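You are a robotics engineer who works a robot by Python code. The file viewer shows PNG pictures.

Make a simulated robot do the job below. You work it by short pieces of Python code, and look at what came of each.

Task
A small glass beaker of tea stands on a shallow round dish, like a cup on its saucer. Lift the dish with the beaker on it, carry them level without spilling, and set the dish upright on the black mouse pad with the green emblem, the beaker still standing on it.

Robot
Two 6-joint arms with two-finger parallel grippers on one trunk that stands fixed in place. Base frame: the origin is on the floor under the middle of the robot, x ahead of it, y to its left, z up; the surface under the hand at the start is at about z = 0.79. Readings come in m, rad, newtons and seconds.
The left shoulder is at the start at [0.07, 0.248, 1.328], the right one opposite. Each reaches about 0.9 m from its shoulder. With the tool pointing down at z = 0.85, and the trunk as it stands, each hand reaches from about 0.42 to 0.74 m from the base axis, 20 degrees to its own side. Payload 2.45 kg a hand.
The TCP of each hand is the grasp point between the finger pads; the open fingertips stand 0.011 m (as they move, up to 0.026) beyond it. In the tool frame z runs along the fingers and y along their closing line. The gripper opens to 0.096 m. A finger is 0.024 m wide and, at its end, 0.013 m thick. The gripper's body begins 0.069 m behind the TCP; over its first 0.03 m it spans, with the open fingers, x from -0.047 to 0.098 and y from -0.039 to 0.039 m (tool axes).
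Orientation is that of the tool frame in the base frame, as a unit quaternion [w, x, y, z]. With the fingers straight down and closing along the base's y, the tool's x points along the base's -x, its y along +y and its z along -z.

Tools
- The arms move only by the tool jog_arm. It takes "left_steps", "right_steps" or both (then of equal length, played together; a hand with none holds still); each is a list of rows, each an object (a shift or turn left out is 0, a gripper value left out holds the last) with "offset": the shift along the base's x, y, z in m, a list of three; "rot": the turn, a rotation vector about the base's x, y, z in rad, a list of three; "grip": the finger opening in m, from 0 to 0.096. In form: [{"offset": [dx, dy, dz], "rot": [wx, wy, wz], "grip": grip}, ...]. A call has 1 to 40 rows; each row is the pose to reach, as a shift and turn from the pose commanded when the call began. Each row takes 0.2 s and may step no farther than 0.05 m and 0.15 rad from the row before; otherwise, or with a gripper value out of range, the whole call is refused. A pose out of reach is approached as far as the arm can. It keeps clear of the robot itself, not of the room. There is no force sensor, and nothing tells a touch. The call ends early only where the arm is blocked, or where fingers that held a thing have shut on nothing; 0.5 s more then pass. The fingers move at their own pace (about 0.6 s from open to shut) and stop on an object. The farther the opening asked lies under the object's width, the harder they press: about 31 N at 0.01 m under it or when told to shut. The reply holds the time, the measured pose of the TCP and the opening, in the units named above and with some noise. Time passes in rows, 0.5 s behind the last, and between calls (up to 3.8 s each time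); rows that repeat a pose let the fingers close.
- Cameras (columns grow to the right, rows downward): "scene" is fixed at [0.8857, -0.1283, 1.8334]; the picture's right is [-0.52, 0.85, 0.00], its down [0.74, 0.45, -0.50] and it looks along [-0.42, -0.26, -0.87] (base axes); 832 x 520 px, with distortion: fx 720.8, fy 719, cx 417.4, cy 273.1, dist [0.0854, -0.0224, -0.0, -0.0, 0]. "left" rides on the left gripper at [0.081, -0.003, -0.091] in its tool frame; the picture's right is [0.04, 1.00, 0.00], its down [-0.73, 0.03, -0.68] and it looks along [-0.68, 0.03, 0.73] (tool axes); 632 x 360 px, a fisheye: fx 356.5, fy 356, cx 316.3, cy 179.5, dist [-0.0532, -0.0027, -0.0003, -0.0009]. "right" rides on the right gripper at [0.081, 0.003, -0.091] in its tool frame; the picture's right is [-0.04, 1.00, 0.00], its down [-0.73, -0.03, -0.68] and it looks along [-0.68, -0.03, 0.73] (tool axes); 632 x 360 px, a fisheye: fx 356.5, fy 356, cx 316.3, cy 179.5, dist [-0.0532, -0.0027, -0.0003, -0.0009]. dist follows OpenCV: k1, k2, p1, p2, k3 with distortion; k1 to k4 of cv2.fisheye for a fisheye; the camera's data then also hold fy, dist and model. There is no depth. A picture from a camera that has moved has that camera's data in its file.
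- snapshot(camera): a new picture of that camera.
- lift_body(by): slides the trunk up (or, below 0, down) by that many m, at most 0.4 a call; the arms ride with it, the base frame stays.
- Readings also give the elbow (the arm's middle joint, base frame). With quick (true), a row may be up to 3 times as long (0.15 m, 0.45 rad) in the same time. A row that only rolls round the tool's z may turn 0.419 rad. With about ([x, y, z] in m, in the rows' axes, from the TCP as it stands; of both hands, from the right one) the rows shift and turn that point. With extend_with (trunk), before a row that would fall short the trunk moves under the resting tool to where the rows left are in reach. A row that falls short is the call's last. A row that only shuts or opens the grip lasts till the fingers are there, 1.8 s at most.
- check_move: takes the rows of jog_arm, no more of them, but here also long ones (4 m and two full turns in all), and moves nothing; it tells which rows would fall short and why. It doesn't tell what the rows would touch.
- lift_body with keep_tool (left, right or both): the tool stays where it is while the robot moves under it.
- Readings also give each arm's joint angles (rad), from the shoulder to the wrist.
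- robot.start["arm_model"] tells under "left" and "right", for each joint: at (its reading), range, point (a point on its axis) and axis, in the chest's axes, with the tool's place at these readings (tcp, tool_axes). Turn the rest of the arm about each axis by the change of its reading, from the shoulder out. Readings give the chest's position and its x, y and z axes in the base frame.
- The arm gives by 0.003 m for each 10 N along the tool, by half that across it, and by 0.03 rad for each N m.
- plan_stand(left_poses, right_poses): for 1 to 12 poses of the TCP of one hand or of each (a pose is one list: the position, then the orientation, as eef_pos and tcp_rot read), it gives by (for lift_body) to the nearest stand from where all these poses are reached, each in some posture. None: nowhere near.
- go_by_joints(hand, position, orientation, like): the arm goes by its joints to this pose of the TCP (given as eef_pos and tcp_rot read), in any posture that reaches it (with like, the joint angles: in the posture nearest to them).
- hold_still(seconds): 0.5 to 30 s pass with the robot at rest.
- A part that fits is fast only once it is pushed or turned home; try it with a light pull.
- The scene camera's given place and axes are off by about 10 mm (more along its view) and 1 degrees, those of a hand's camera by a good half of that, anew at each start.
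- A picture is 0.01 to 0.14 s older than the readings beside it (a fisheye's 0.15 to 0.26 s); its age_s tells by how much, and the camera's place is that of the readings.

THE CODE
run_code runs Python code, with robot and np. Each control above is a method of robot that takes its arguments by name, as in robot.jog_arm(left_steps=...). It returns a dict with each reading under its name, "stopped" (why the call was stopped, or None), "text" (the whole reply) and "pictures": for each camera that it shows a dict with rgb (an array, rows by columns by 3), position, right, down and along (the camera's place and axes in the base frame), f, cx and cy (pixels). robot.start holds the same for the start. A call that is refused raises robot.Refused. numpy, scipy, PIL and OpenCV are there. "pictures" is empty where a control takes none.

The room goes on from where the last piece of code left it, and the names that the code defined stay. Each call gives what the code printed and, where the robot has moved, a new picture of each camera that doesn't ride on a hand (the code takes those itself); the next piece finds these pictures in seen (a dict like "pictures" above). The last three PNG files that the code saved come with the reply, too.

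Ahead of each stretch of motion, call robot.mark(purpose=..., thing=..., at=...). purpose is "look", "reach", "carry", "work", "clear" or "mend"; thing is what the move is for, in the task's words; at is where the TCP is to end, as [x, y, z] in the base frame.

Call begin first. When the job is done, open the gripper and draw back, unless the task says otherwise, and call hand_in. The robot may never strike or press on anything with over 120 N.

Request:
begin()

```text
The code runs in /workdir/runs/start0.
t: 0.0
left_eef_pos: [0.6797, 0.2484, 1.058]
left_tcp_rot: [0.001, 0.0, 1.0, 0.001]
left_finger_gap: 0.0961
left_joint angles: [1.995, 0.002, 0.0, 1.168, 0.0, -0.822, -0.002]
left_elbow: [0.4248, 0.2505, 1.452]
right_eef_pos: [0.388, -0.5041, 1.0586]
right_tcp_rot: [0.0, 0.001, 1.0, 0.0]
right_finger_gap: 0.0958
right_joint angles: [2.937, 1.553, 0.0, 2.07, -1.656, -1.382, 0.508]
right_elbow: [0.1016, -0.6247, 1.3272]
trunk travel left (down, up): [-0.812, 0.028]
chest position: [0.0038, -0.0022, 1.328]
chest axes: [[1.0, 0.0004, -0.0036], [-0.0004, 1.0, 0.0016], [0.0036, -0.0016, 1.0]]
at 0 s; pictures: scene
```

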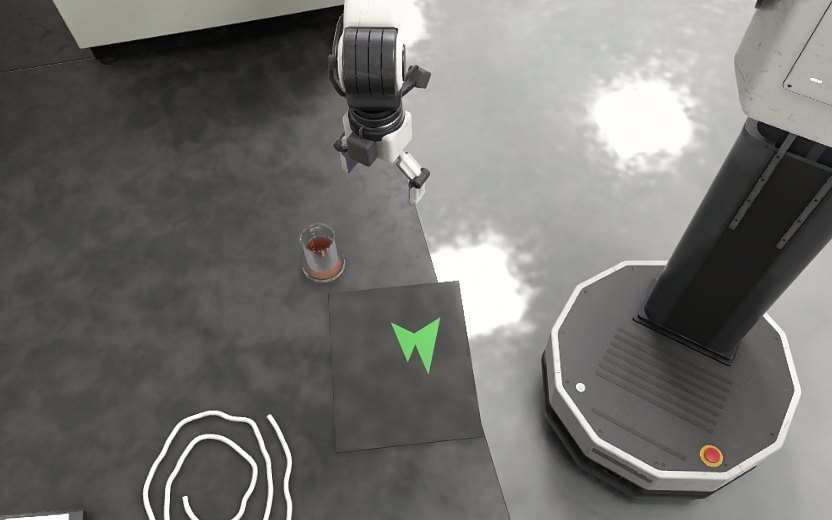

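```python
import cv2, json
from PIL import Image
print({k:v for k,v in robot.start.items() if k not in('pictures',)})
P={}
for c in ['scene','left','right']:
    r=robot.snapshot(camera=c)
    P[c]=r['pictures'][c]
    print(c,{k:v for k,v in P[c].items() if k!='rgb'})
im=Image.fromarray(P['scene']['rgb']); im.crop((270,190,390,310)).resize((960,960),Image.BICUBIC).save('s0.png')
Image.fromarray(P['left']['rgb']).resize((1264,720),Image.BICUBIC).save('l0.png')
Image.fromarray(P['right']['rgb']).resize((1264,720),Image.BICUBIC).save('r0.png')
```

```text
{'stopped': None, 'text': 't: 0.0\nleft_eef_pos: [0.6797, 0.2484, 1.058]\nleft_tcp_rot: [0.001, 0.0, 1.0, 0.001]\nleft_finger_gap: 0.0961\nleft_joint angles: [1.995, 0.002, 0.0, 1.168, 0.0, -0.822, -0.002]\nleft_elbow: [0.4248, 0.2505, 1.452]\nright_eef_pos: [0.388, -0.5041, 1.0586]\nright_tcp_rot: [0.0, 0.001, 1.0, 0.0]\nright_finger_gap: 0.0958\nright_joint angles: [2.937, 1.553, 0.0, 2.07, -1.656, -1.382, 0.508]\nright_elbow: [0.1016, -0.6247, 1.3272]\ntrunk travel left (down, up): [-0.812, 0.028]\nchest position: [0.0038, -0.0022, 1.328]\nchest axes: [[1.0, 0.0004, -0.0036], [-0.0004, 1.0, 0.0016], [0.0036, -0.0016, 1.0]]', 't': 0.0, 'left_eef_pos': [0.6797, 0.2484, 1.058], 'left_tcp_rot': [0.001, 0.0, 1.0, 0.001], 'left_finger_gap': 0.0961, 'left_joint angles': [1.995, 0.002, 0.0, 1.168, 0.0, -0.822, -0.002], 'left_elbow': [0.4248, 0.2505, 1.452], 'right_eef_pos': [0.388, -0.5041, 1.0586], 'right_tcp_rot': [0.0, 0.001, 1.0, 0.0], 'right_finger_gap': 0.0958, 'right_joint angles': [2.937, 1.553, 0.0, 2.07, -1.656, -1.382, 0.508], 'right_elbow': [0.1016, -0.6247, 1.3272], 'trunk travel left (down, up)': [-0.812, 0.028], 'chest position': [0.0038, -0.0022, 1.328], 'chest axes': [[1.0, 0.0004, -0.0036], [-0.0004, 1.0, 0.0016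], [0.0036, -0.0016, 1.0]], 'arm_model': {'left': {'at': [1.99474, 0.00175, 0.0, 1.16797, -0.00035, -0.82222, -0.00122], 'range': [[-1.15192, 2.96706], [-0.40143, 2.56563], [0.0, 0.0], [0.03491, 2.51327], [-2.86234, 2.86234], [-2.00713, 2.00713], [-3.00197, 3.00197]], 'point': [[0.0652, 0.1781, 0.0002], [0.0652, 0.2504, 0.0001], [0.1678, 0.2506, 0.0468], [0.42, 0.2512, 0.1277], [0.5144, 0.2513, 0.0834], [0.6706, 0.2512, -0.0593], [0.6711, 0.2511, -0.1143]], 'axis': [[0.0, -1.0, 0.0016], [-0.4147, 0.0015, 0.91], [0.0, 0.0, 0.0], [-0.0015, 1.0, -0.0023], [-0.7383, 0.0004, 0.6745], [0.0013, -1.0, 0.0021], [-0.0082, 0.0021, 1.0]], 'slides': [False, False, False, False, False, False, False], 'tcp': [0.6723, 0.2507, -0.2659], 'tool_axes': [[-1.0, -0.0002, -0.0082], [-0.0001, 1.0, -0.0021], [0.0082, -0.0021, -1.0]]}, 'right': {'at': [2.93687, 1.55282, 0.0, 2.06909, -1.65562, -1.38178, 0.50859], 'range': [[-1.15192, 2.96706], [-0.40143, 2.56563], [0.0, 0.0], [0.03491, 2.51327], [-2.86234, 2.86234], [-2.00713, 2.00713], [-3.00197, 3.00197]], 'point': [[0.0652, -0.1738, 0.0008], [0.0652, -0.2461, 0.0009], [0.0656, -0.3588, 0.0031], [0.0969, -0.6218, 0.002], [0.197, -0.6015, -0.0189], [0.3788, -0.5004, -0.058], [0.3791, -0.5005, -0.113]], 'axis': [[0.0, -1.0, 0.0016], [0.9798, -0.0003, -0.1998], [0.0, 0.0, 0.0], [0.1997, 0.0196, 0.9797], [0.8589, 0.4776, -0.1847], [0.4867, -0.8735, 0.0047], [0.0052, -0.0025, -1.0]], 'slides': [False, False, False, False, False, False, False], 'tcp': [0.3799, -0.5009, -0.2646], 'tool_axes': [[-1.0, 0.0003, -0.0052], [0.0003, 1.0, -0.0025], [0.0052, -0.0025, -1.0]]}}}
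scene {'position': array([ 0.8857, -0.1283,  1.8334]), 'right': array([-0.5193,  0.8546,  0.    ]), 'down': array([ 0.7422,  0.451 , -0.4957]), 'along': array([-0.4236, -0.2574, -0.8685]), 'f': 720.8, 'cx': 417.4, 'cy': 273.1, 'fy': 719.0, 'dist': array([ 0.0854, -0.0224, -0.    , -0.    ,  0.    ]), 'model': 'radial', 'age_s': 0.122}
left {'position': array([0.6002, 0.2432, 1.1481]), 'right': array([-4.040e-02,  9.992e-01,  7.000e-04]), 'down': array([0.733 , 0.0291, 0.6796]), 'along': array([ 0.679 ,  0.028 , -0.7336]), 'f': 356.5, 'cx': 316.3, 'cy': 179.5, 'fy': 356.0, 'dist': array([-0.0532, -0.0027, -0.0003, -0.0009]), 'model': 'fisheye', 'age_s': 0.206}
right {'position': array([ 0.3077, -0.5017,  1.1482]), 'right': array([0.0397, 0.9992, 0.0017]), 'down': array([ 0.7353, -0.0304,  0.6771]), 'along': array([ 0.6766, -0.0256, -0.7359]), 'f': 356.5, 'cx': 316.3, 'cy': 179.5, 'fy': 356.0, 'dist': array([-0.0532, -0.0027, -0.0003, -0.0009]), 'model': 'fisheye', 'age_s': 0.172}
at 0 s; pictures: s0.png, l0.png, r0.png
```

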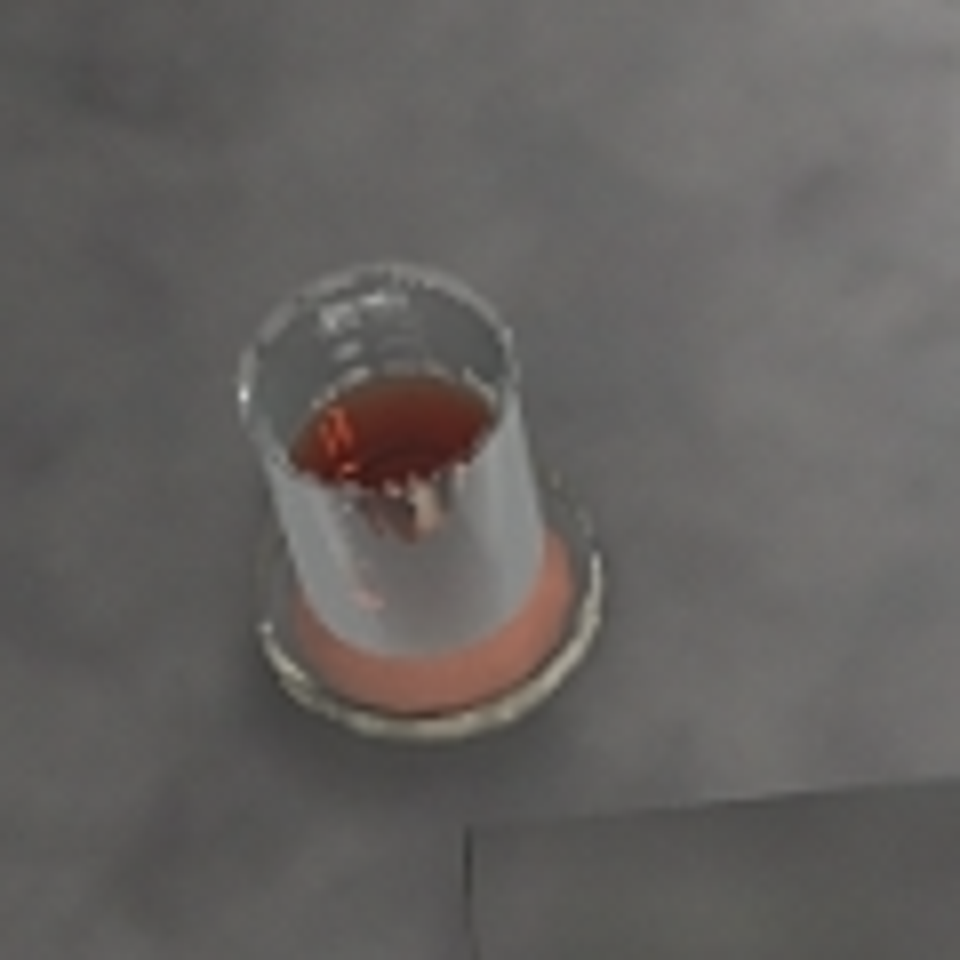

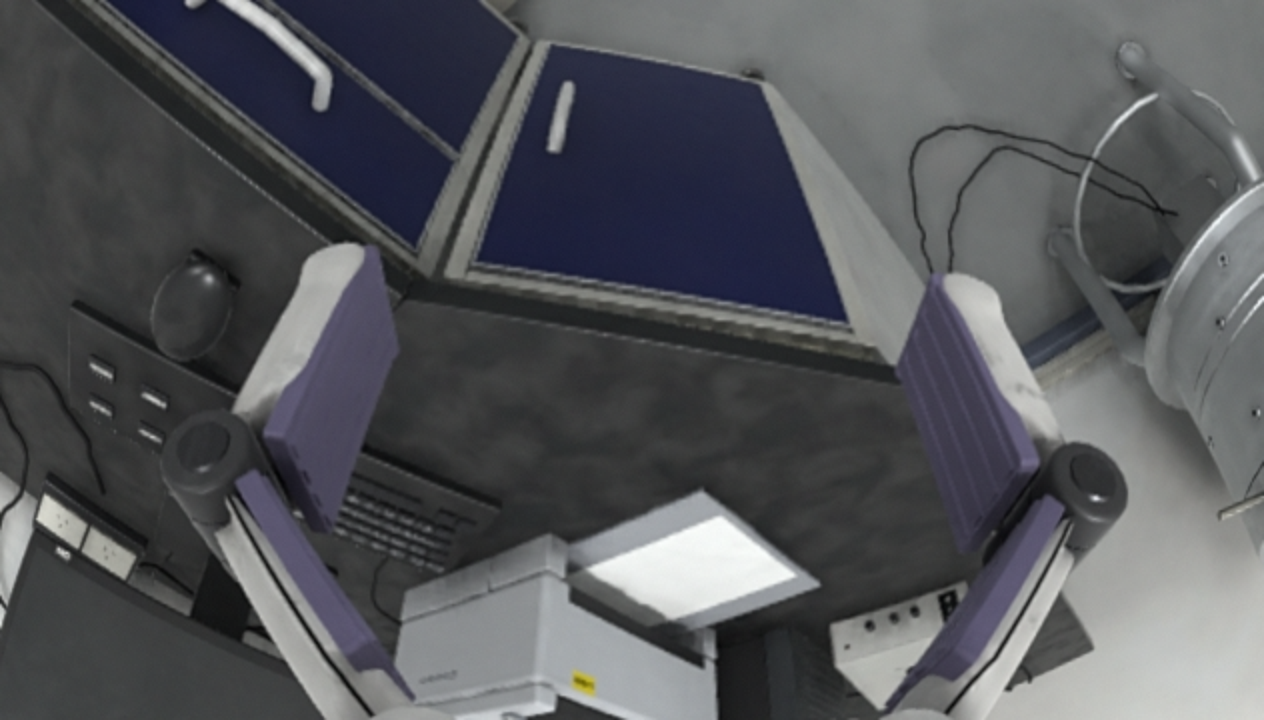

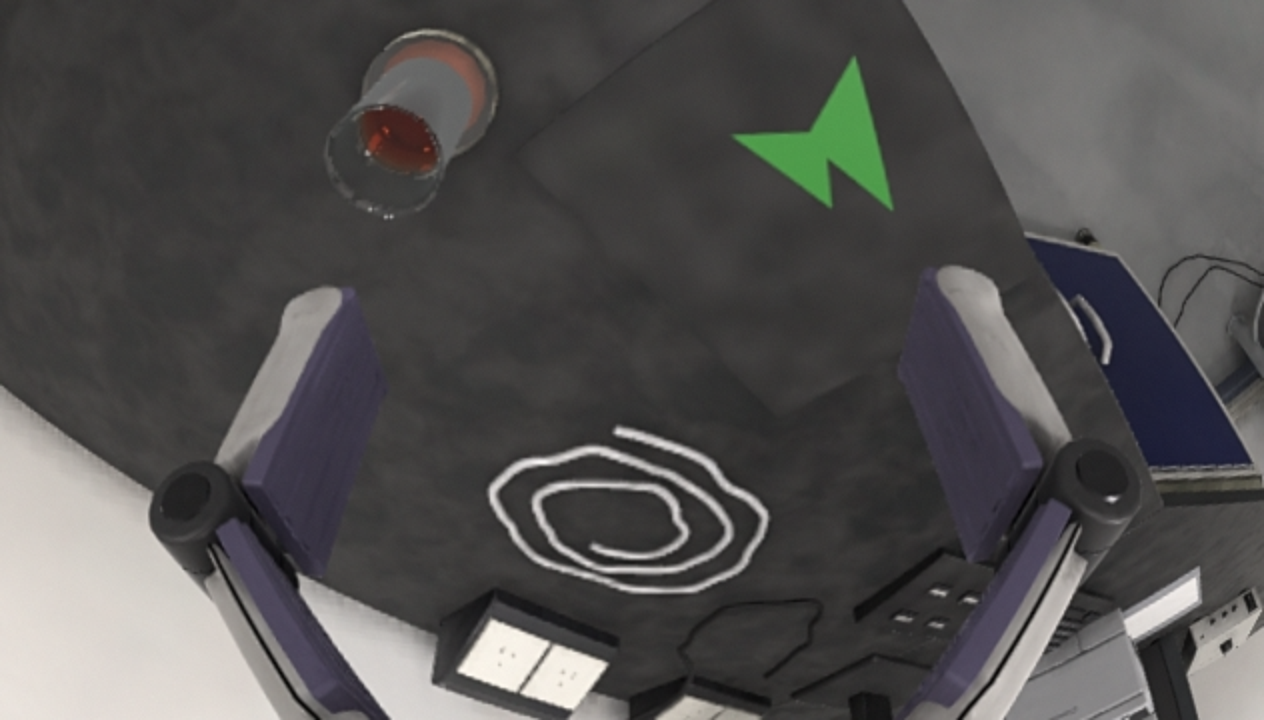

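```python
def KD(p):
    return np.array([[p['f'],0,p['cx']],[0,p['fy'],p['cy']],[0,0,1.]]),np.array(p['dist'],float)
def Rm(p):
    R=np.array([p['right'],p['down'],p['along']],float).T
    u,s,vt=np.linalg.svd(R); return u@vt
def ray(p,uv):
    K,D=KD(p); a=np.array(uv,float).reshape(-1,1,2)
    n=(cv2.fisheye.undistortPoints(a,K,D) if p['model']=='fisheye' else cv2.undistortPoints(a,K,D)).reshape(-1,2)
    d=np.c_[n,np.ones(len(n))]@Rm(p).T
    return d/np.linalg.norm(d,axis=1)[:,None]
def proj(p,X):
    K,D=KD(p); X=(np.array(X,float).reshape(-1,3)-p['position'])@Rm(p)
    f=cv2.fisheye.projectPoints if p['model']=='fisheye' else cv2.projectPoints
    return f(X.reshape(-1,1,3),np.zeros(3),np.zeros(3),K,D)[0].reshape(-1,2)
def onz(p,uv,z):
    d=ray(p,uv); return p['position']+d*((z-p['position'][2])/d[:,2])[:,None]
def tri(ps,uvs):
    A=np.zeros((3,3));b=np.zeros(3)
    for p,uv in zip(ps,uvs):
        d=ray(p,uv)[0];M=np.eye(3)-np.outer(d,d);A+=M;b+=M@p['position']
    X=np.linalg.solve(A,b)
    return X,[np.round(proj(p,X)[0]-uv,1) for p,uv in zip(ps,uvs)]
def crop(p,box,s,name,gain=1.0,curves=()):
    x0,y0,x1,y1=box
    a=np.clip(p['rgb'][y0:y1,x0:x1].astype(float)*gain,0,255).astype(np.uint8)
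    a=cv2.resize(a,None,fx=s,fy=s,interpolation=cv2.INTER_CUBIC)
    for uv,col in curves:
        for u,v in uv: cv2.circle(a,(int(round((u-x0+.5)*s-.5)),int(round((v-y0+.5)*s-.5))),1,col,-1)
    Image.fromarray(a).save(name)
S,Rr=P['scene'],P['right']
ms=[(391,322),(440.5,317),(428.7,374.5),(408,362.5),(414.5,344),(413.5,333),(269,416),(184.5,497),(328.5,293.5),(336,452)]
mr=[(731,135),(855,55),(893,211),(831,208),(828,160),(810,131),(616,431),(593,547),(521,152),(778,415)]
mr=[((u+.5)/2-.5,(v+.5)/2-.5) for u,v in mr]
for a,b in zip(ms,mr):
    X,e=tri([S,Rr],[a,b]); print(X.round(4),e,onz(S,a,.79).round(3),onz(Rr,b,.79).round(3))
print('pad',onz(S,[(328.5,293.5),(336,452),(481,436),(459,281)],.79))
crop(Rr,(150,0,270,120),8,'r0c.png',1.6)
crop(S,(300,260,500,470),5,'s0c.png',1.6)
```

```text
[ 0.474  -0.4417  0.7731] [array([-6.8, -0.8]), array([ 8.6, -4.1])] [[ 0.476 -0.427  0.79 ]] [[ 0.472 -0.454  0.79 ]]
[ 0.4232 -0.3742  0.7698] [array([-4.8,  0.5]), array([ 5.7, -3.1])] [[ 0.427 -0.363  0.79 ]] [[ 0.421 -0.387  0.79 ]]
[ 0.5227 -0.3387  0.7785] [array([-5.7,  0.2]), array([ 6., -3.])] [[ 0.522 -0.329  0.79 ]] [[ 0.521 -0.351  0.79 ]]
[ 0.5218 -0.3787  0.7768] [array([-6.5, -0.2]), array([ 7.2, -3.5])] [[ 0.521 -0.367  0.79 ]] [[ 0.519 -0.392  0.79 ]]
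[ 0.4889 -0.3853  0.7766] [array([-5.6, -0. ]), array([ 6.5, -3.3])] [[ 0.489 -0.374  0.79 ]] [[ 0.487 -0.397  0.79 ]]
[ 0.4717 -0.3974  0.7731] [array([-5.4, -0.1]), array([ 6.4, -3.2])] [[ 0.474 -0.386  0.79 ]] [[ 0.469 -0.409  0.79 ]]
[ 0.7032 -0.5153  0.7887] [array([-9.6, -4.1]), array([ 9.5, -3.9])] [[ 0.701 -0.499  0.79 ]] [[ 0.71 -0.53  0.79]]
[ 0.8561 -0.5441  0.7942] [array([-10.7,  -5.4]), array([ 8.4, -3.4])] [[ 0.854 -0.528  0.79 ]] [[ 0.874 -0.561  0.79 ]]
[ 0.4805 -0.5613  0.7738] [array([-6.9, -2.9]), array([ 9.9, -4. ])] [[ 0.485 -0.542  0.79 ]] [[ 0.477 -0.57   0.79 ]]
[ 0.6974 -0.3957  0.7847] [array([-8.1, -1.7]), array([ 7.3, -3.2])] [[ 0.694 -0.383  0.79 ]] [[ 0.698 -0.408  0.79 ]]
pad [[ 0.48535678 -0.54196171  0.79      ]
 [ 0.69431467 -0.38286182  0.79      ]
 [ 0.56437915 -0.21418977  0.79      ]
 [ 0.35390909 -0.37083888  0.79      ]]
at 0 s; pictures: r0c.png, s0c.png
```

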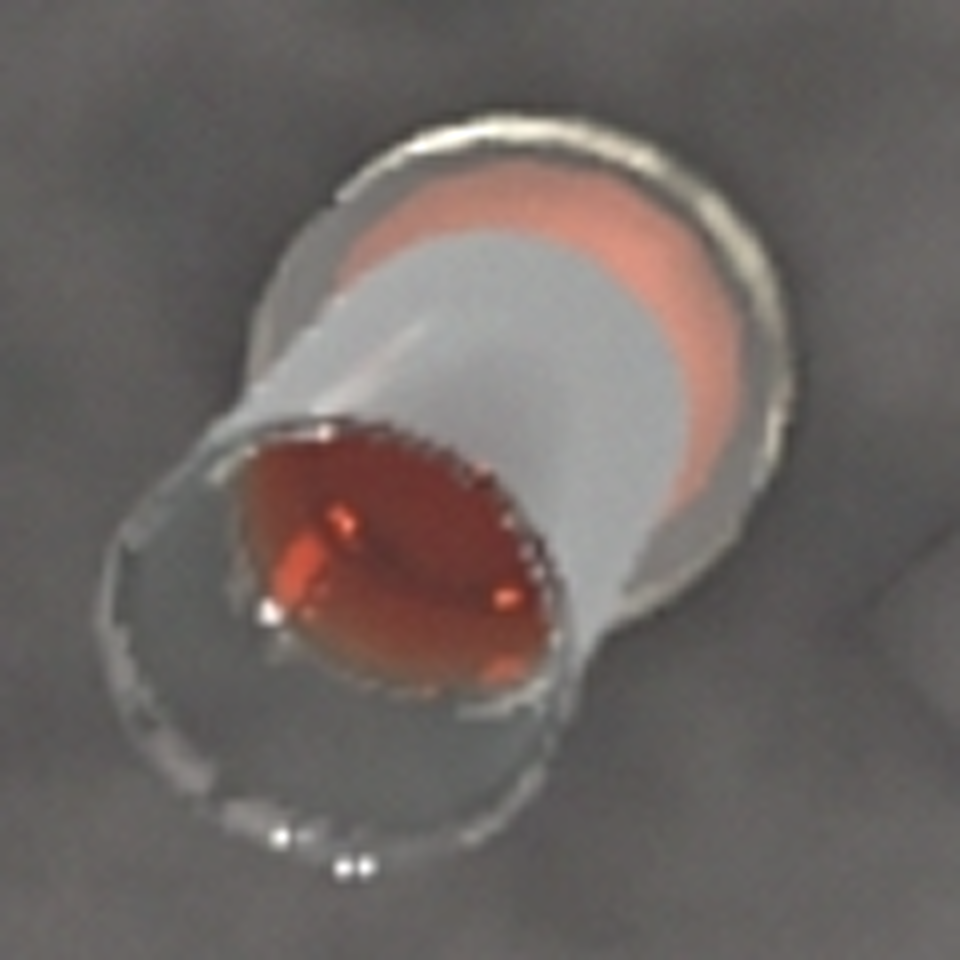

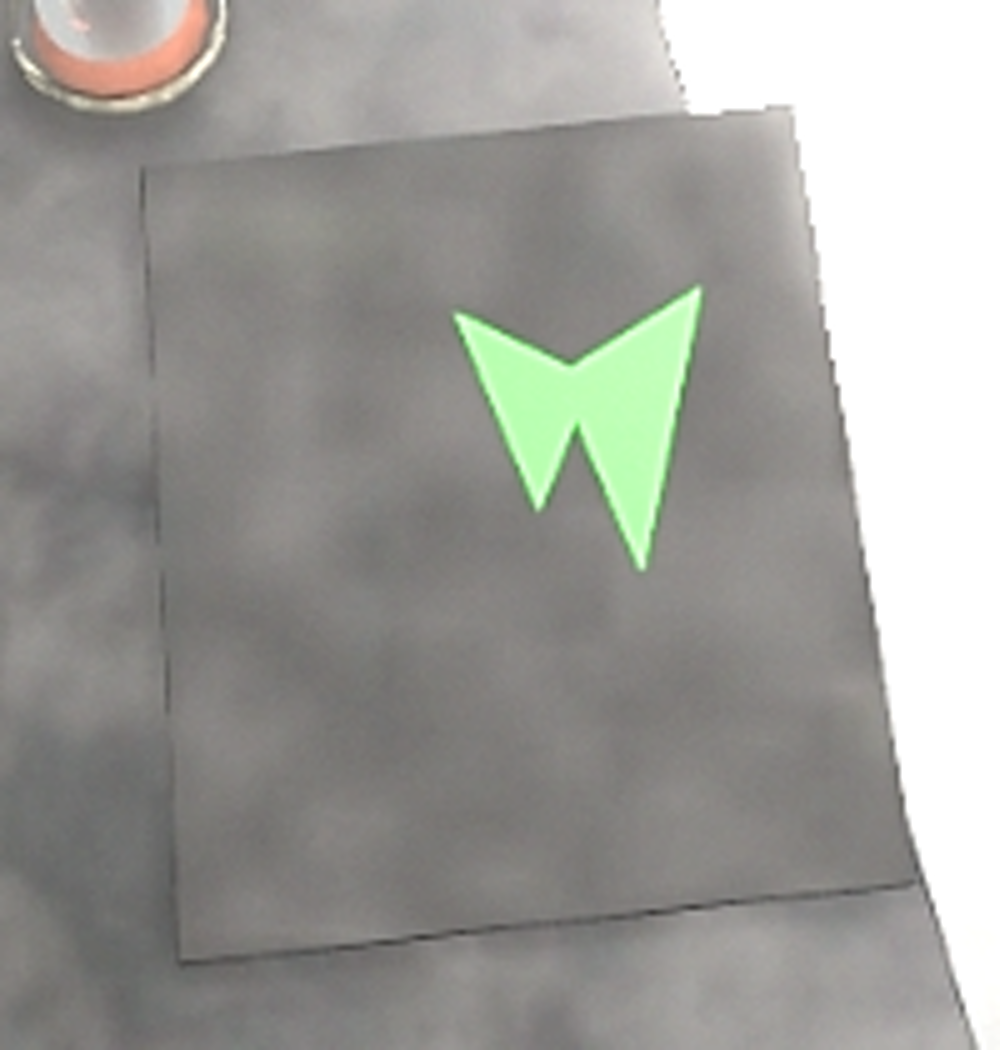

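```python
from scipy.optimize import least_squares
from scipy.spatial.transform import Rotation as Ro
def un(pts,o,s): return (np.array(pts,float)+.5)/s-.5+np.array(o)
def cfit(X):
    A=np.c_[2*X[:,:2],np.ones(len(X))];c=np.linalg.lstsq(A,(X[:,:2]**2).sum(1),rcond=None)[0]
    r=np.sqrt(c[2]+c[0]**2+c[1]**2);return c[:2].round(4),round(2*r,4),round(np.std(np.linalg.norm(X[:,:2]-c[:2],axis=1)),4)
dR=un([(530,113),(650,145),(740,220),(790,330),(790,420),(750,520),(700,570),(630,615),(250,360),(280,265),(335,200),(420,140)],(150,0),8)
bR=un([(100,610),(125,520),(200,450),(320,418),(440,450),(520,520),(575,640),(545,770),(470,840),(355,868),(230,825),(140,740)],(150,0),8)
bbR=un([(350,285),(410,245),(490,228),(580,255),(655,320),(688,400),(680,480)],(150,0),8)
dS=un([(258,620),(285,690),(350,728),(430,742),(510,718),(575,665),(603,590),(590,520),(555,475),(262,560)],(270,190),8)
bS=un([(240,390),(270,320),(330,275),(400,262),(470,290),(515,350),(505,420),(450,470),(380,490),(300,478),(255,440)],(270,190),8)
bbS=un([(305,600),(345,645),(410,660),(480,638),(530,595),(545,545)],(270,190),8)
for z in (.78,.79,.80,.81): print('dish',z,cfit(onz(Rr,dR,z)),cfit(onz(S,dS,z)))
for z in (.78,.79,.80,.81): print('bb',z,cfit(onz(Rr,bbR,z)),cfit(onz(S,bbS,z)))
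for z in (.85,.86,.87,.88,.89): print('top',z,cfit(onz(Rr,bR,z)),cfit(onz(S,bS,z)))
print('table edge',onz(S,[(415,205),(437,280),(482,430),(510,518)],.79))
# stack of frames for less grain
def avg(c,n=8):
    ps=[robot.snapshot(camera=c)['pictures'][c] for i in range(n)]
    p=dict(ps[-1]); p['rgb']=np.mean([q['rgb'] for q in ps],0).round().astype(np.uint8)
    for k in('position','right','down','along'): p[k]=np.mean([q[k] for q in ps],0)
    print(np.std([q['position'] for q in ps],0))
    return p
R0=avg('right');S0=avg('scene')
crop(R0,(0,0,632,360),2,'r0.png',1.5)
crop(S0,(280,0,460,300),4,'s0.png',1.2)
```

```text
dish 0.78 (array([ 0.4402, -0.6202]), np.float64(0.0799), np.float64(0.0007)) (array([ 0.4379, -0.5869]), np.float64(0.074), np.float64(0.0005))
dish 0.79 (array([ 0.4366, -0.617 ]), np.float64(0.0777), np.float64(0.0007)) (array([ 0.4422, -0.5825]), np.float64(0.0733), np.float64(0.0005))
dish 0.8 (array([ 0.433 , -0.6138]), np.float64(0.0755), np.float64(0.0006)) (array([ 0.4464, -0.5782]), np.float64(0.0726), np.float64(0.0005))
dish 0.81 (array([ 0.4294, -0.6106]), np.float64(0.0734), np.float64(0.0006)) (array([ 0.4507, -0.5738]), np.float64(0.0719), np.float64(0.0004))
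bb 0.78 (array([ 0.4458, -0.6257]), np.float64(0.0587), np.float64(0.0002)) (array([ 0.4316, -0.5943]), np.float64(0.0531), np.float64(0.0004))
bb 0.79 (array([ 0.442 , -0.6224]), np.float64(0.0571), np.float64(0.0002)) (array([ 0.4359, -0.5898]), np.float64(0.0526), np.float64(0.0004))
bb 0.8 (array([ 0.4383, -0.619 ]), np.float64(0.0555), np.float64(0.0002)) (array([ 0.4402, -0.5854]), np.float64(0.0521), np.float64(0.0004))
bb 0.81 (array([ 0.4345, -0.6156]), np.float64(0.0539), np.float64(0.0002)) (array([ 0.4445, -0.581 ]), np.float64(0.0516), np.float64(0.0004))
top 0.85 (array([ 0.4471, -0.6278]), np.float64(0.0621), np.float64(0.0003)) (array([ 0.4323, -0.5936]), np.float64(0.055), np.float64(0.0005))
top 0.86 (array([ 0.4425, -0.6236]), np.float64(0.06), np.float64(0.0003)) (array([ 0.4369, -0.5889]), np.float64(0.0545), np.float64(0.0005))
top 0.87 (array([ 0.4378, -0.6193]), np.float64(0.0579), np.float64(0.0003)) (array([ 0.4415, -0.5842]), np.float64(0.0539), np.float64(0.0005))
top 0.88 (array([ 0.4331, -0.6151]), np.float64(0.0559), np.float64(0.0003)) (array([ 0.4461, -0.5794]), np.float64(0.0533), np.float64(0.0005))
top 0.89 (array([ 0.4284, -0.6109]), np.float64(0.0538), np.float64(0.0003)) (array([ 0.4508, -0.5747]), np.float64(0.0528), np.float64(0.0005))
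table edge [[ 0.26070021 -0.51302603  0.79      ]
 [ 0.37118747 -0.40292848  0.79      ]
 [ 0.55571443 -0.21723916  0.79      ]
 [ 0.64439286 -0.12506747  0.79      ]]
[5.55111512e-17 0.00000000e+00 0.00000000e+00]
[0.00000000e+00 0.00000000e+00 2.22044605e-16]
at 0 s; pictures: r0.png, s0.png
```

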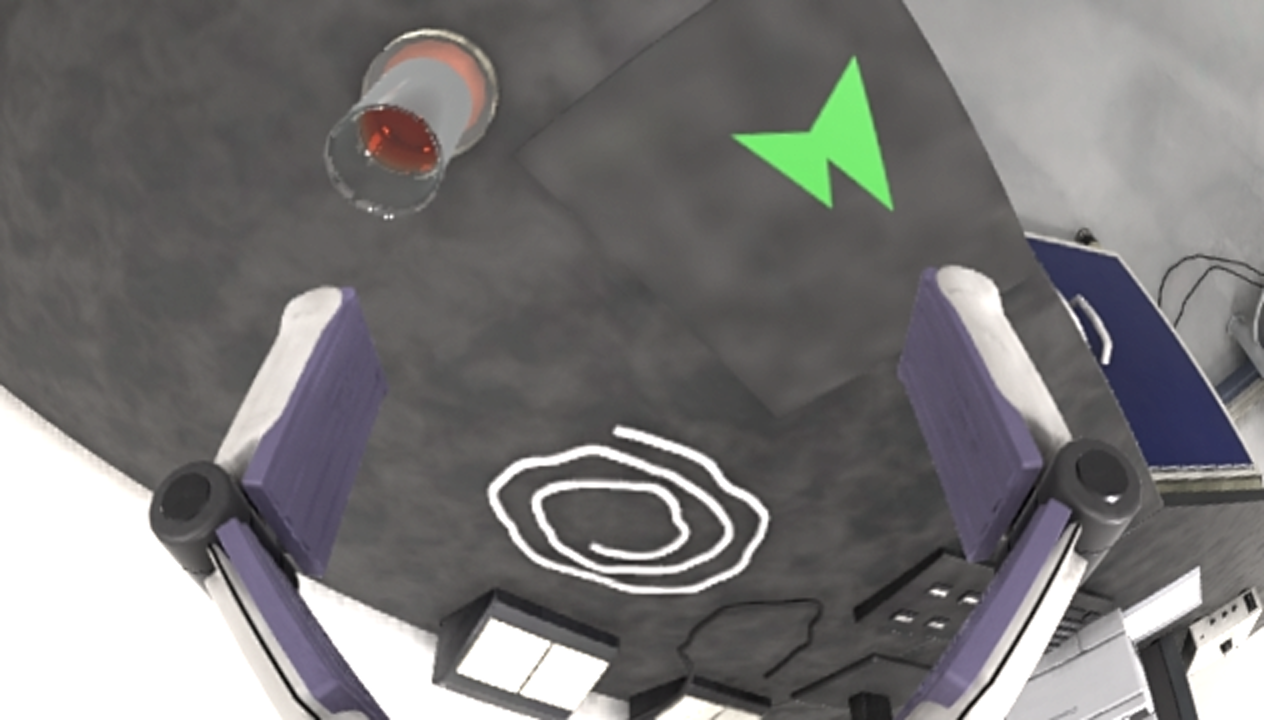

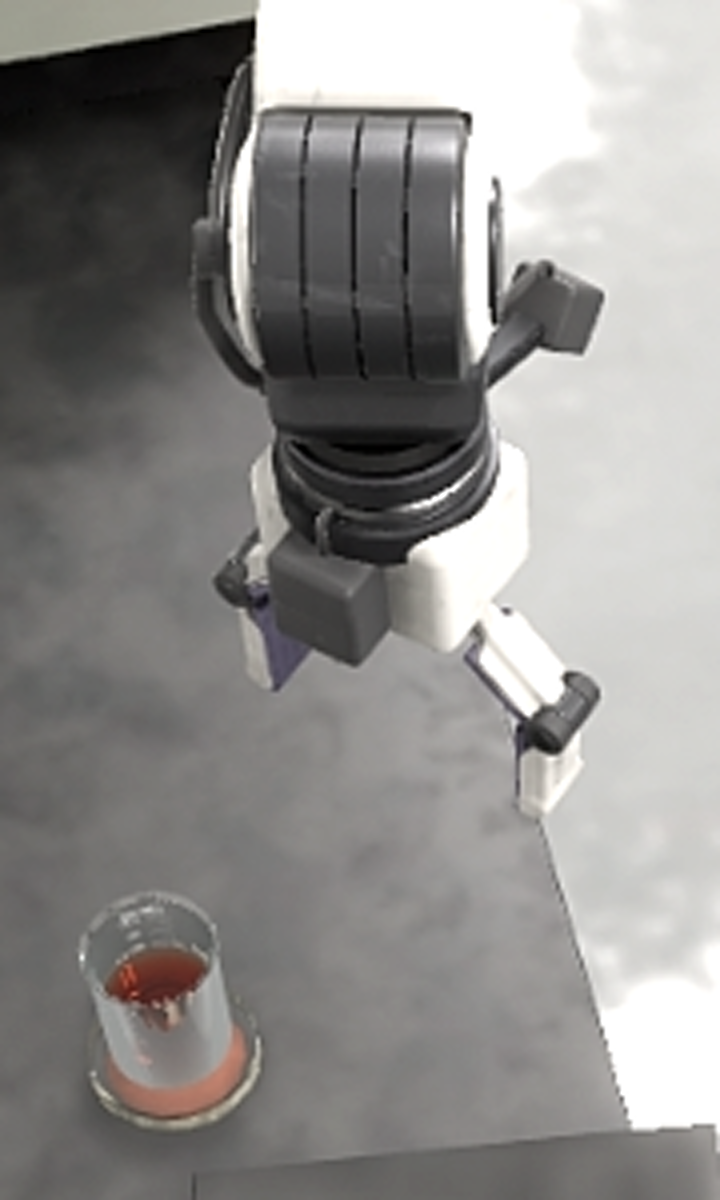

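```python
def q2R(q): return Ro.from_quat([q[1],q[2],q[3],q[0]]).as_matrix()
def R2q(R):
    q=Ro.from_matrix(R).as_quat(); return [q[3],q[0],q[1],q[2]]
def toolR(az,th):
    az,th=np.radians([az,th]); f=np.array([np.cos(az),np.sin(az),0]);u=np.array([0,0,1.])
    z=f*np.cos(th)-u*np.sin(th); x=f*np.sin(th)+u*np.cos(th)
    return np.array([x,np.cross(z,x),z]).T
p0=np.array(robot.start['right_eef_pos']);Rt0=q2R(robot.start['right_tcp_rot'])
tips=np.array([[sx*.012,sy*.048,.011] for sy in(-1,1) for sx in(1,-1)])
print(proj(R0,p0+tips@Rt0.T)*2+.5)
def rows(pa,Ra,poses,grip=None):
    out=[]
    for p,R in poses:
        r={'offset':[float(v) for v in np.array(p)-pa],'rot':[float(v) for v in Ro.from_matrix(R@Ra.T).as_rotvec()]}
        if grip is not None: r['grip']=grip
        out.append(r)
    return out
for az in (-60,-75,-90,-105):
    Rg=toolR(az,37); f=np.array([np.cos(np.radians(az)),np.sin(np.radians(az)),0])
    g=np.array([.435,-.605,.815])-f*.008; e=np.array([.525,-.40,.818])-f*.008
    r=robot.check_move(right_steps=rows(p0,Rt0,[(g-f*.08+[0,0,.10],Rg),(g,Rg),(g+[0,0,.04],Rg),(e+[0,0,.04],Rg),(e,Rg),(e-f*.08+[0,0,.08],Rg)]))
    print(az,r['text'])
crop(R0,(90,130,220,300),6,'fa.png',1.8,[(proj(R0,p0+tips@Rt0.T),(255,0,0))])
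crop(R0,(430,120,560,290),6,'fb.png',1.8,[(proj(R0,p0+tips@Rt0.T),(255,0,0))])
crop(S0,(320,120,440,220),8,'fs.png',1.0,[(proj(S0,p0+tips@Rt0.T),(255,0,0))])
print(proj(S0,p0+tips@Rt0.T))
```

```text
[[369.42926415 268.97243851]
 [400.42663887 365.51024481]
 [902.33594661 252.18827032]
 [879.25768658 351.66746717]]
-60 every row is in reach
-75 every row is in reach
-90 every row is in reach
-105 every row is in reach
[[347.45862456 144.2035126 ]
 [337.69588264 155.7879845 ]
 [406.02638112 173.0268422 ]
 [396.63168732 185.18516406]]
at 0 s; pictures: scene, fa.png, fb.png, fs.png
```

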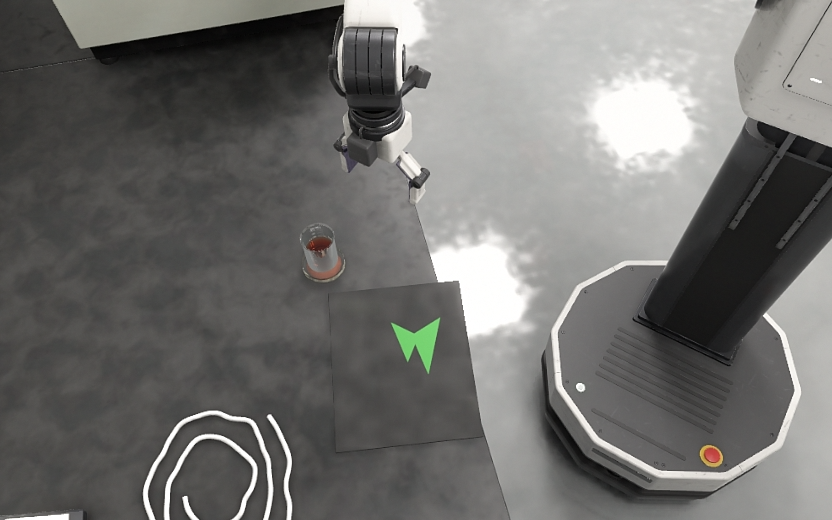

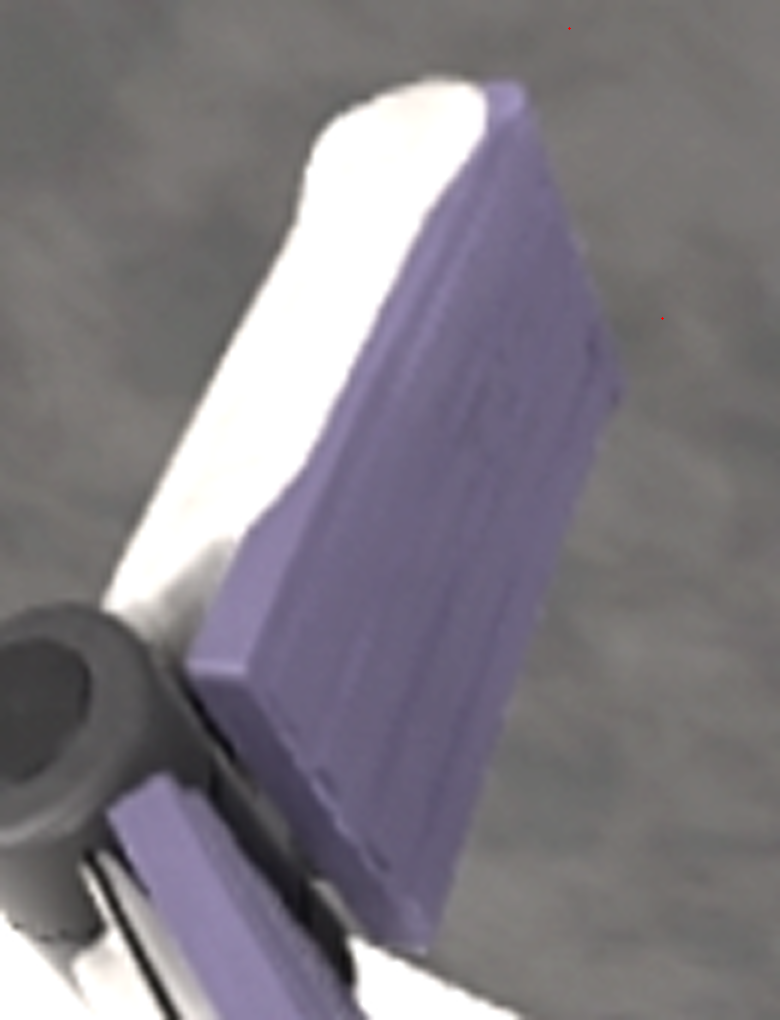

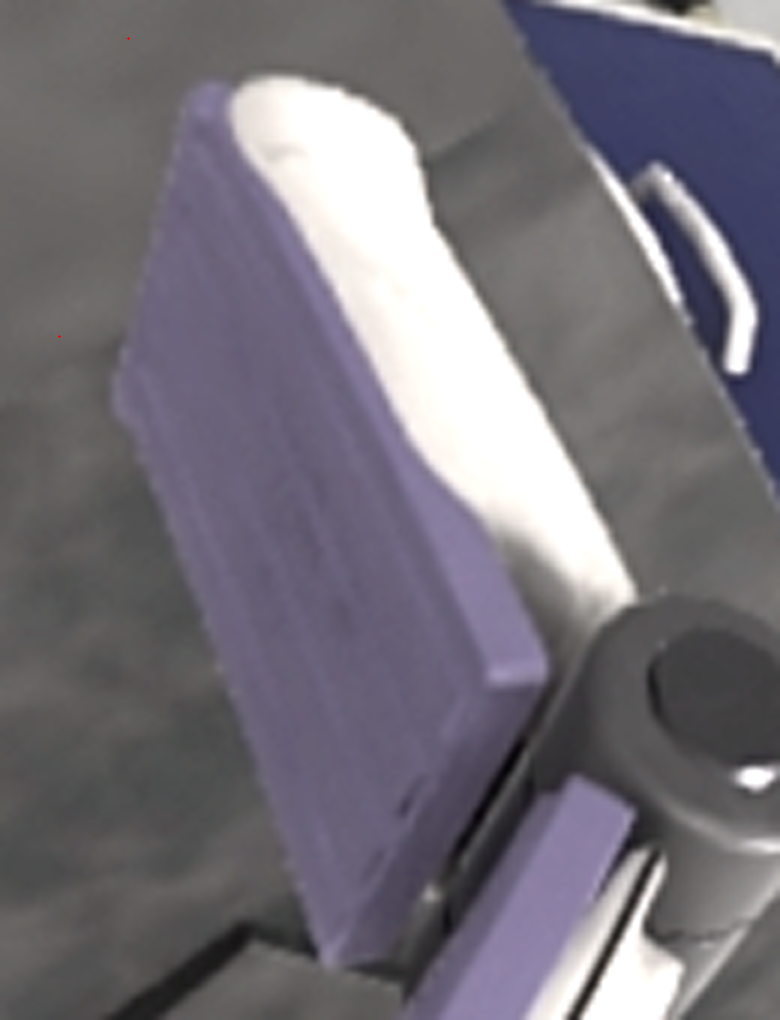

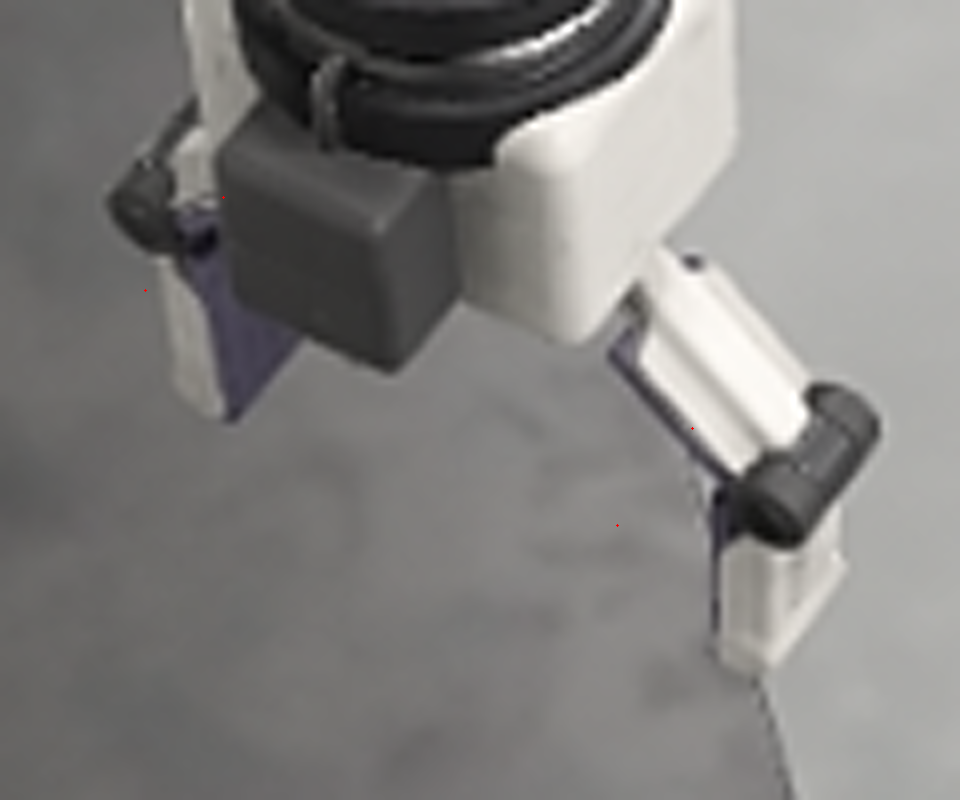

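```python
M=robot.start['arm_model']['right']; chest=np.array(robot.start['chest position']); CA=np.array(robot.start['chest axes']).T
def fk(q):
    R=np.eye(3);t=np.zeros(3);pts=[]
    for i in range(7):
        a=np.array(M['axis'][i]);p=np.array(M['point'][i]);pts.append(chest+CA@(R@p+t))
        if np.linalg.norm(a)<.5: continue
        Ri=Ro.from_rotvec(a/np.linalg.norm(a)*(q[i]-M['at'][i])).as_matrix()
        t=R@(p-Ri@p)+t;R=R@Ri
    return chest+CA@(R@np.array(M['tcp'])+t),CA@R@np.array(M['tool_axes']).T,np.array(pts)
def ik(p,R,q0):
    def f(q):
        a,B,_=fk(q);return np.r_[a-p,.3*Ro.from_matrix(B@R.T).as_rotvec(),q[2],1e-4*(q-q0)]
    s=least_squares(f,q0);return s.x,np.linalg.norm(s.fun[:6])
def slerp(Ra,Rb,s): return Ro.from_rotvec(Ro.from_matrix(Rb@Ra.T).as_rotvec()*s).as_matrix()@Ra
for az in (-75,-90):
    Rg=toolR(az,37); f=np.array([np.cos(np.radians(az)),np.sin(np.radians(az)),0])
    g=np.array([.435,-.61,.815])-f*.008; e=np.array([.525,-.40,.818])-f*.008
    a=g-f*.10+[0,0,.13]
    q=np.array(M['at']);print(az)
    for p,R in [(p0+(a-p0)*s,slerp(Rt0,Rg,s)) for s in np.linspace(0,1,7)]+[(g,Rg),((g+e)/2+[0,0,.03],Rg),(e,Rg)]:
        q,er=ik(p,R,q);pp=fk(q)[2];print(p.round(3),q.round(2),round(er,4),'elbow',pp[3].round(2),'wrist',pp[5].round(2))
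# mount from finger corners
fc=np.r_[un([(523,88),(628,392),(248,668),(428,950)],(90,130),6),un([(193,90),(112,398),(490,676),(328,968)],(430,120),6)]
Cm0=Rt0.T@Rm(R0); cm0=Rt0.T@(R0['position']-p0); print(cm0,Cm0.T)
def fpts(w,zb,wb,h=.048): return np.array([[sx*ww,sy*h,z] for sy in(-1,1) for z,ww in((.011,w),(zb,wb)) for sx in(1,-1)])
def mk(base,pos,R):
    p=dict(base);p['position']=pos;p['right'],p['down'],p['along']=R.T;return p
def res(x):
    c=mk(R0,cm0+x[:3],Ro.from_rotvec(x[3:6]).as_matrix()@Cm0)
    return np.r_[(proj(c,fpts(x[6],x[7],x[8]))-fc).ravel()/.7,x[:3]/.006,x[3:6]/.008,(x[6]-.012)/.0005,(x[8]-.012)/.0005]
s=least_squares(res,[0,0,0,0,0,0,.012,-.03,.012]);print(s.x.round(4),s.fun.round(1))
```

```text
-75
[ 0.388 -0.504  1.059] [ 2.8   1.39  0.    2.05 -1.57 -1.19  0.51] 0.0 elbow [ 0.12 -0.62  1.38] wrist [ 0.39 -0.5   1.27]
[ 0.391 -0.504  1.04 ] [ 2.5   1.03  0.    2.04 -1.53 -0.92  0.38] 0.0 elbow [ 0.21 -0.57  1.47] wrist [ 0.41 -0.47  1.24]
[ 0.394 -0.505  1.021] [ 2.32  0.82 -0.    2.04 -1.62 -0.85  0.32] 0.0 elbow [ 0.28 -0.52  1.48] wrist [ 0.42 -0.44  1.21]
[ 0.398 -0.505  1.002] [ 2.18  0.66 -0.    2.06 -1.77 -0.85  0.31] 0.0 elbow [ 0.33 -0.48  1.47] wrist [ 0.42 -0.41  1.18]
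[ 0.401 -0.505  0.983] [ 2.05  0.53 -0.    2.07 -1.96 -0.92  0.31] 0.0 elbow [ 0.37 -0.44  1.45] wrist [ 0.41 -0.38  1.15]
[ 0.404 -0.505  0.964] [ 1.92  0.45 -0.    2.08 -2.14 -1.03  0.28] 0.0 elbow [ 0.4  -0.41  1.41] wrist [ 0.39 -0.36  1.11]
[ 0.407 -0.506  0.945] [ 1.79  0.4   0.    2.08 -2.31 -1.19  0.2 ] 0.0 elbow [ 0.41 -0.4   1.37] wrist [ 0.36 -0.35  1.07]
[ 0.433 -0.602  0.815] [ 1.43  0.48  0.    1.53 -2.39 -0.94  0.13] 0.0 elbow [ 0.39 -0.42  1.25] wrist [ 0.39 -0.44  0.94]
[ 0.478 -0.497  0.846] [ 1.53  0.23  0.    1.63 -2.13 -0.96  0.1 ] 0.0 elbow [ 0.43 -0.33  1.28] wrist [ 0.44 -0.34  0.97]
[ 0.523 -0.392  0.818] [ 1.45 -0.03 -0.    1.41 -1.77 -0.92 -0.05] 0.0 elbow [ 0.44 -0.24  1.25] wrist [ 0.48 -0.23  0.94]
-90
[ 0.388 -0.504  1.059] [ 2.8   1.39  0.    2.05 -1.57 -1.19  0.51] 0.0 elbow [ 0.12 -0.62  1.38] wrist [ 0.39 -0.5   1.27]
[ 0.396 -0.504  1.04 ] [ 2.47  0.99 -0.    2.01 -1.45 -0.9   0.37] 0.0 elbow [ 0.22 -0.56  1.47] wrist [ 0.42 -0.48  1.24]
[ 0.404 -0.503  1.021] [ 2.3   0.77  0.    1.97 -1.46 -0.82  0.27] 0.0 elbow [ 0.29 -0.51  1.48] wrist [ 0.44 -0.44  1.22]
[ 0.412 -0.503  1.002] [ 2.15  0.6   0.    1.95 -1.52 -0.81  0.2 ] 0.0 elbow [ 0.34 -0.46  1.47] wrist [ 0.45 -0.41  1.18]
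[ 0.419 -0.503  0.983] [ 2.03  0.47  0.    1.92 -1.63 -0.85  0.17] 0.0 elbow [ 0.38 -0.42  1.45] wrist [ 0.45 -0.38  1.15]
[ 0.427 -0.502  0.964] [ 1.92  0.36  0.    1.9  -1.76 -0.92  0.13] 0.0 elbow [ 0.41 -0.38  1.42] wrist [ 0.45 -0.36  1.11]
[ 0.435 -0.502  0.945] [ 1.8   0.29 -0.    1.88 -1.9  -1.02  0.08] 0.0 elbow [ 0.43 -0.36  1.38] wrist [ 0.44 -0.34  1.07]
[ 0.435 -0.602  0.815] [ 1.43  0.42 -0.    1.4  -1.98 -0.86 -0.01] 0.0 elbow [ 0.4  -0.4   1.25] wrist [ 0.44 -0.44  0.94]
[ 0.48  -0.497  0.846] [ 1.52  0.19 -0.    1.48 -1.73 -0.91 -0.06] 0.0 elbow [ 0.44 -0.32  1.28] wrist [ 0.48 -0.33  0.97]
[ 0.525 -0.392  0.818] [ 1.42 -0.04  0.    1.23 -1.39 -0.95 -0.23] 0.0 elbow [ 0.44 -0.23  1.24] wrist [ 0.52 -0.23  0.94]
[ 0.08030464  0.0022394  -0.0896    ] [[-0.0377038   0.99928747 -0.00172247]
 [-0.73533839 -0.02891191 -0.67708312]
 [-0.67665048 -0.02426201  0.73590454]]
[-0.0063 -0.0001  0.0076  0.0026  0.0308  0.0033  0.0116 -0.0316  0.0113] [-1.  -1.2 -1.9 -1.6  1.   0.8  1.4  1.2  1.  -0.5  2.1  0.6 -1.7 -0.7
 -1.   0.6 -1.  -0.   1.3  0.3  3.8  0.4 -0.7 -1.5]
at 0 s; pictures: none, as the robot has not moved
```

```python
AZ,TH=-80,37
Rg=toolR(AZ,TH); fw=np.array([np.cos(np.radians(AZ)),np.sin(np.radians(AZ)),0]); UP=np.array([0,0,1.])
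g=np.array([.435,-.612,.815])-fw*.008
a=g-fw*.095+UP*.13
def prof(n,k=3):
    v=np.minimum(np.minimum(np.arange(1,n+1),np.arange(n,0,-1)),k).astype(float);return np.cumsum(v)/v.sum()
cp,cR=p0.copy(),Rt0.copy()
def go(poses,grips=None):
    global cp,cR,last
    rs=rows(cp,cR,poses)
    if grips is not None:
        for r_,g_ in zip(rs,grips): r_['grip']=float(g_)
    last=robot.jog_arm(right_steps=rs)
    cp,cR=np.array(poses[-1][0]),poses[-1][1]
    print(last['stopped'],'t',last['t'],'pos',last['right_eef_pos'],'cmd',cp.round(4),'roterr',Ro.from_matrix(q2R(last['right_tcp_rot'])@cR.T).as_rotvec().round(4),'gap',last['right_finger_gap'],last['chest position'],last['right_joint angles'])
    return last
robot.mark(purpose='reach',thing='dish with the beaker',at=g.tolist())
go([(p0+(a-p0)*s,slerp(Rt0,Rg,s)) for s in prof(16)])
R1=avg('right');S1=avg('scene');st1=last
crop(R1,(0,0,632,360),2,'r1.png',1.4)
print(robot.snapshot(camera='right').keys())
```

```text
None t 4.5 pos [0.4132, -0.5115, 0.948] cmd [ 0.4171 -0.5106  0.945 ] roterr [ 0.0017  0.0057 -0.0016] gap 0.0958 [0.0061, -0.001, 1.3275] [1.815, 0.394, 0.0, 2.049, -2.206, -1.141, 0.18]
[1.11022302e-16 0.00000000e+00 0.00000000e+00]
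[0.00000000e+00 0.00000000e+00 2.22044605e-16]
dict_keys(['stopped', 'text', 'taken', 'pictures'])
at 4 s; pictures: scene, r1.png
```

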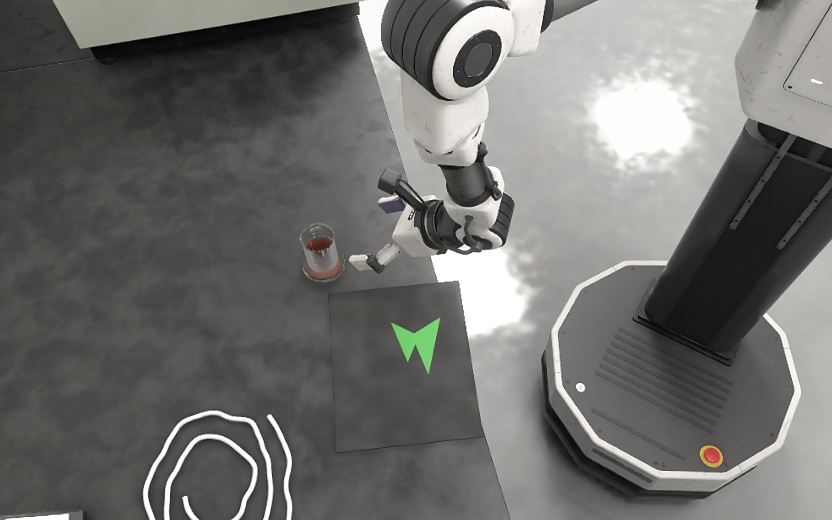

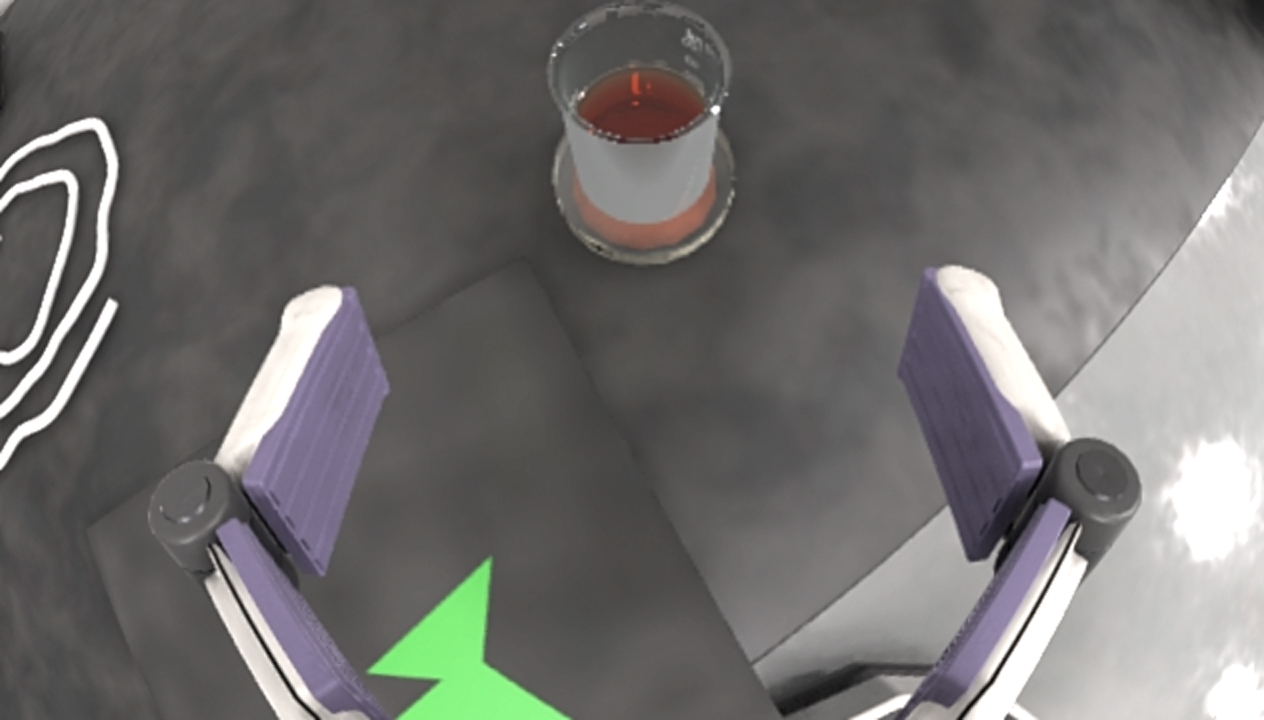

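```python
crop(R1,(260,0,385,140),8,'r1c.png',1.7)
crop(R1,(170,260,300,360),8,'r1e.png',1.2)
crop(S1,(335,160,445,285),8,'s1c.png',1.1)
crop(R0,(355,15,460,115),8,'r0e.png',1.2)
p1=np.array(st1['right_eef_pos']);Rt1=q2R(st1['right_tcp_rot'])
print(Rt1.T@(R1['position']-p1),(Rt1.T@Rm(R1)).T)
print(robot.snapshot(camera='right')['text'])
print(fk(np.array(st1['right_joint angles']))[0],fk(np.array(robot.start['right_joint angles']))[0])
```

```text
[ 0.08105651  0.0027219  -0.08938547] [[-4.06914849e-02  9.99171643e-01 -4.80323166e-04]
 [-7.33116509e-01 -3.01829490e-02 -6.79432980e-01]
 [-6.78884664e-01 -2.72950040e-02  7.33737416e-01]]
taken
[ 0.40763067 -0.51032425  0.94959337] [ 0.38285843 -0.50227795  1.06124481]
at 4 s; pictures: r1e.png, s1c.png, r0e.png
```

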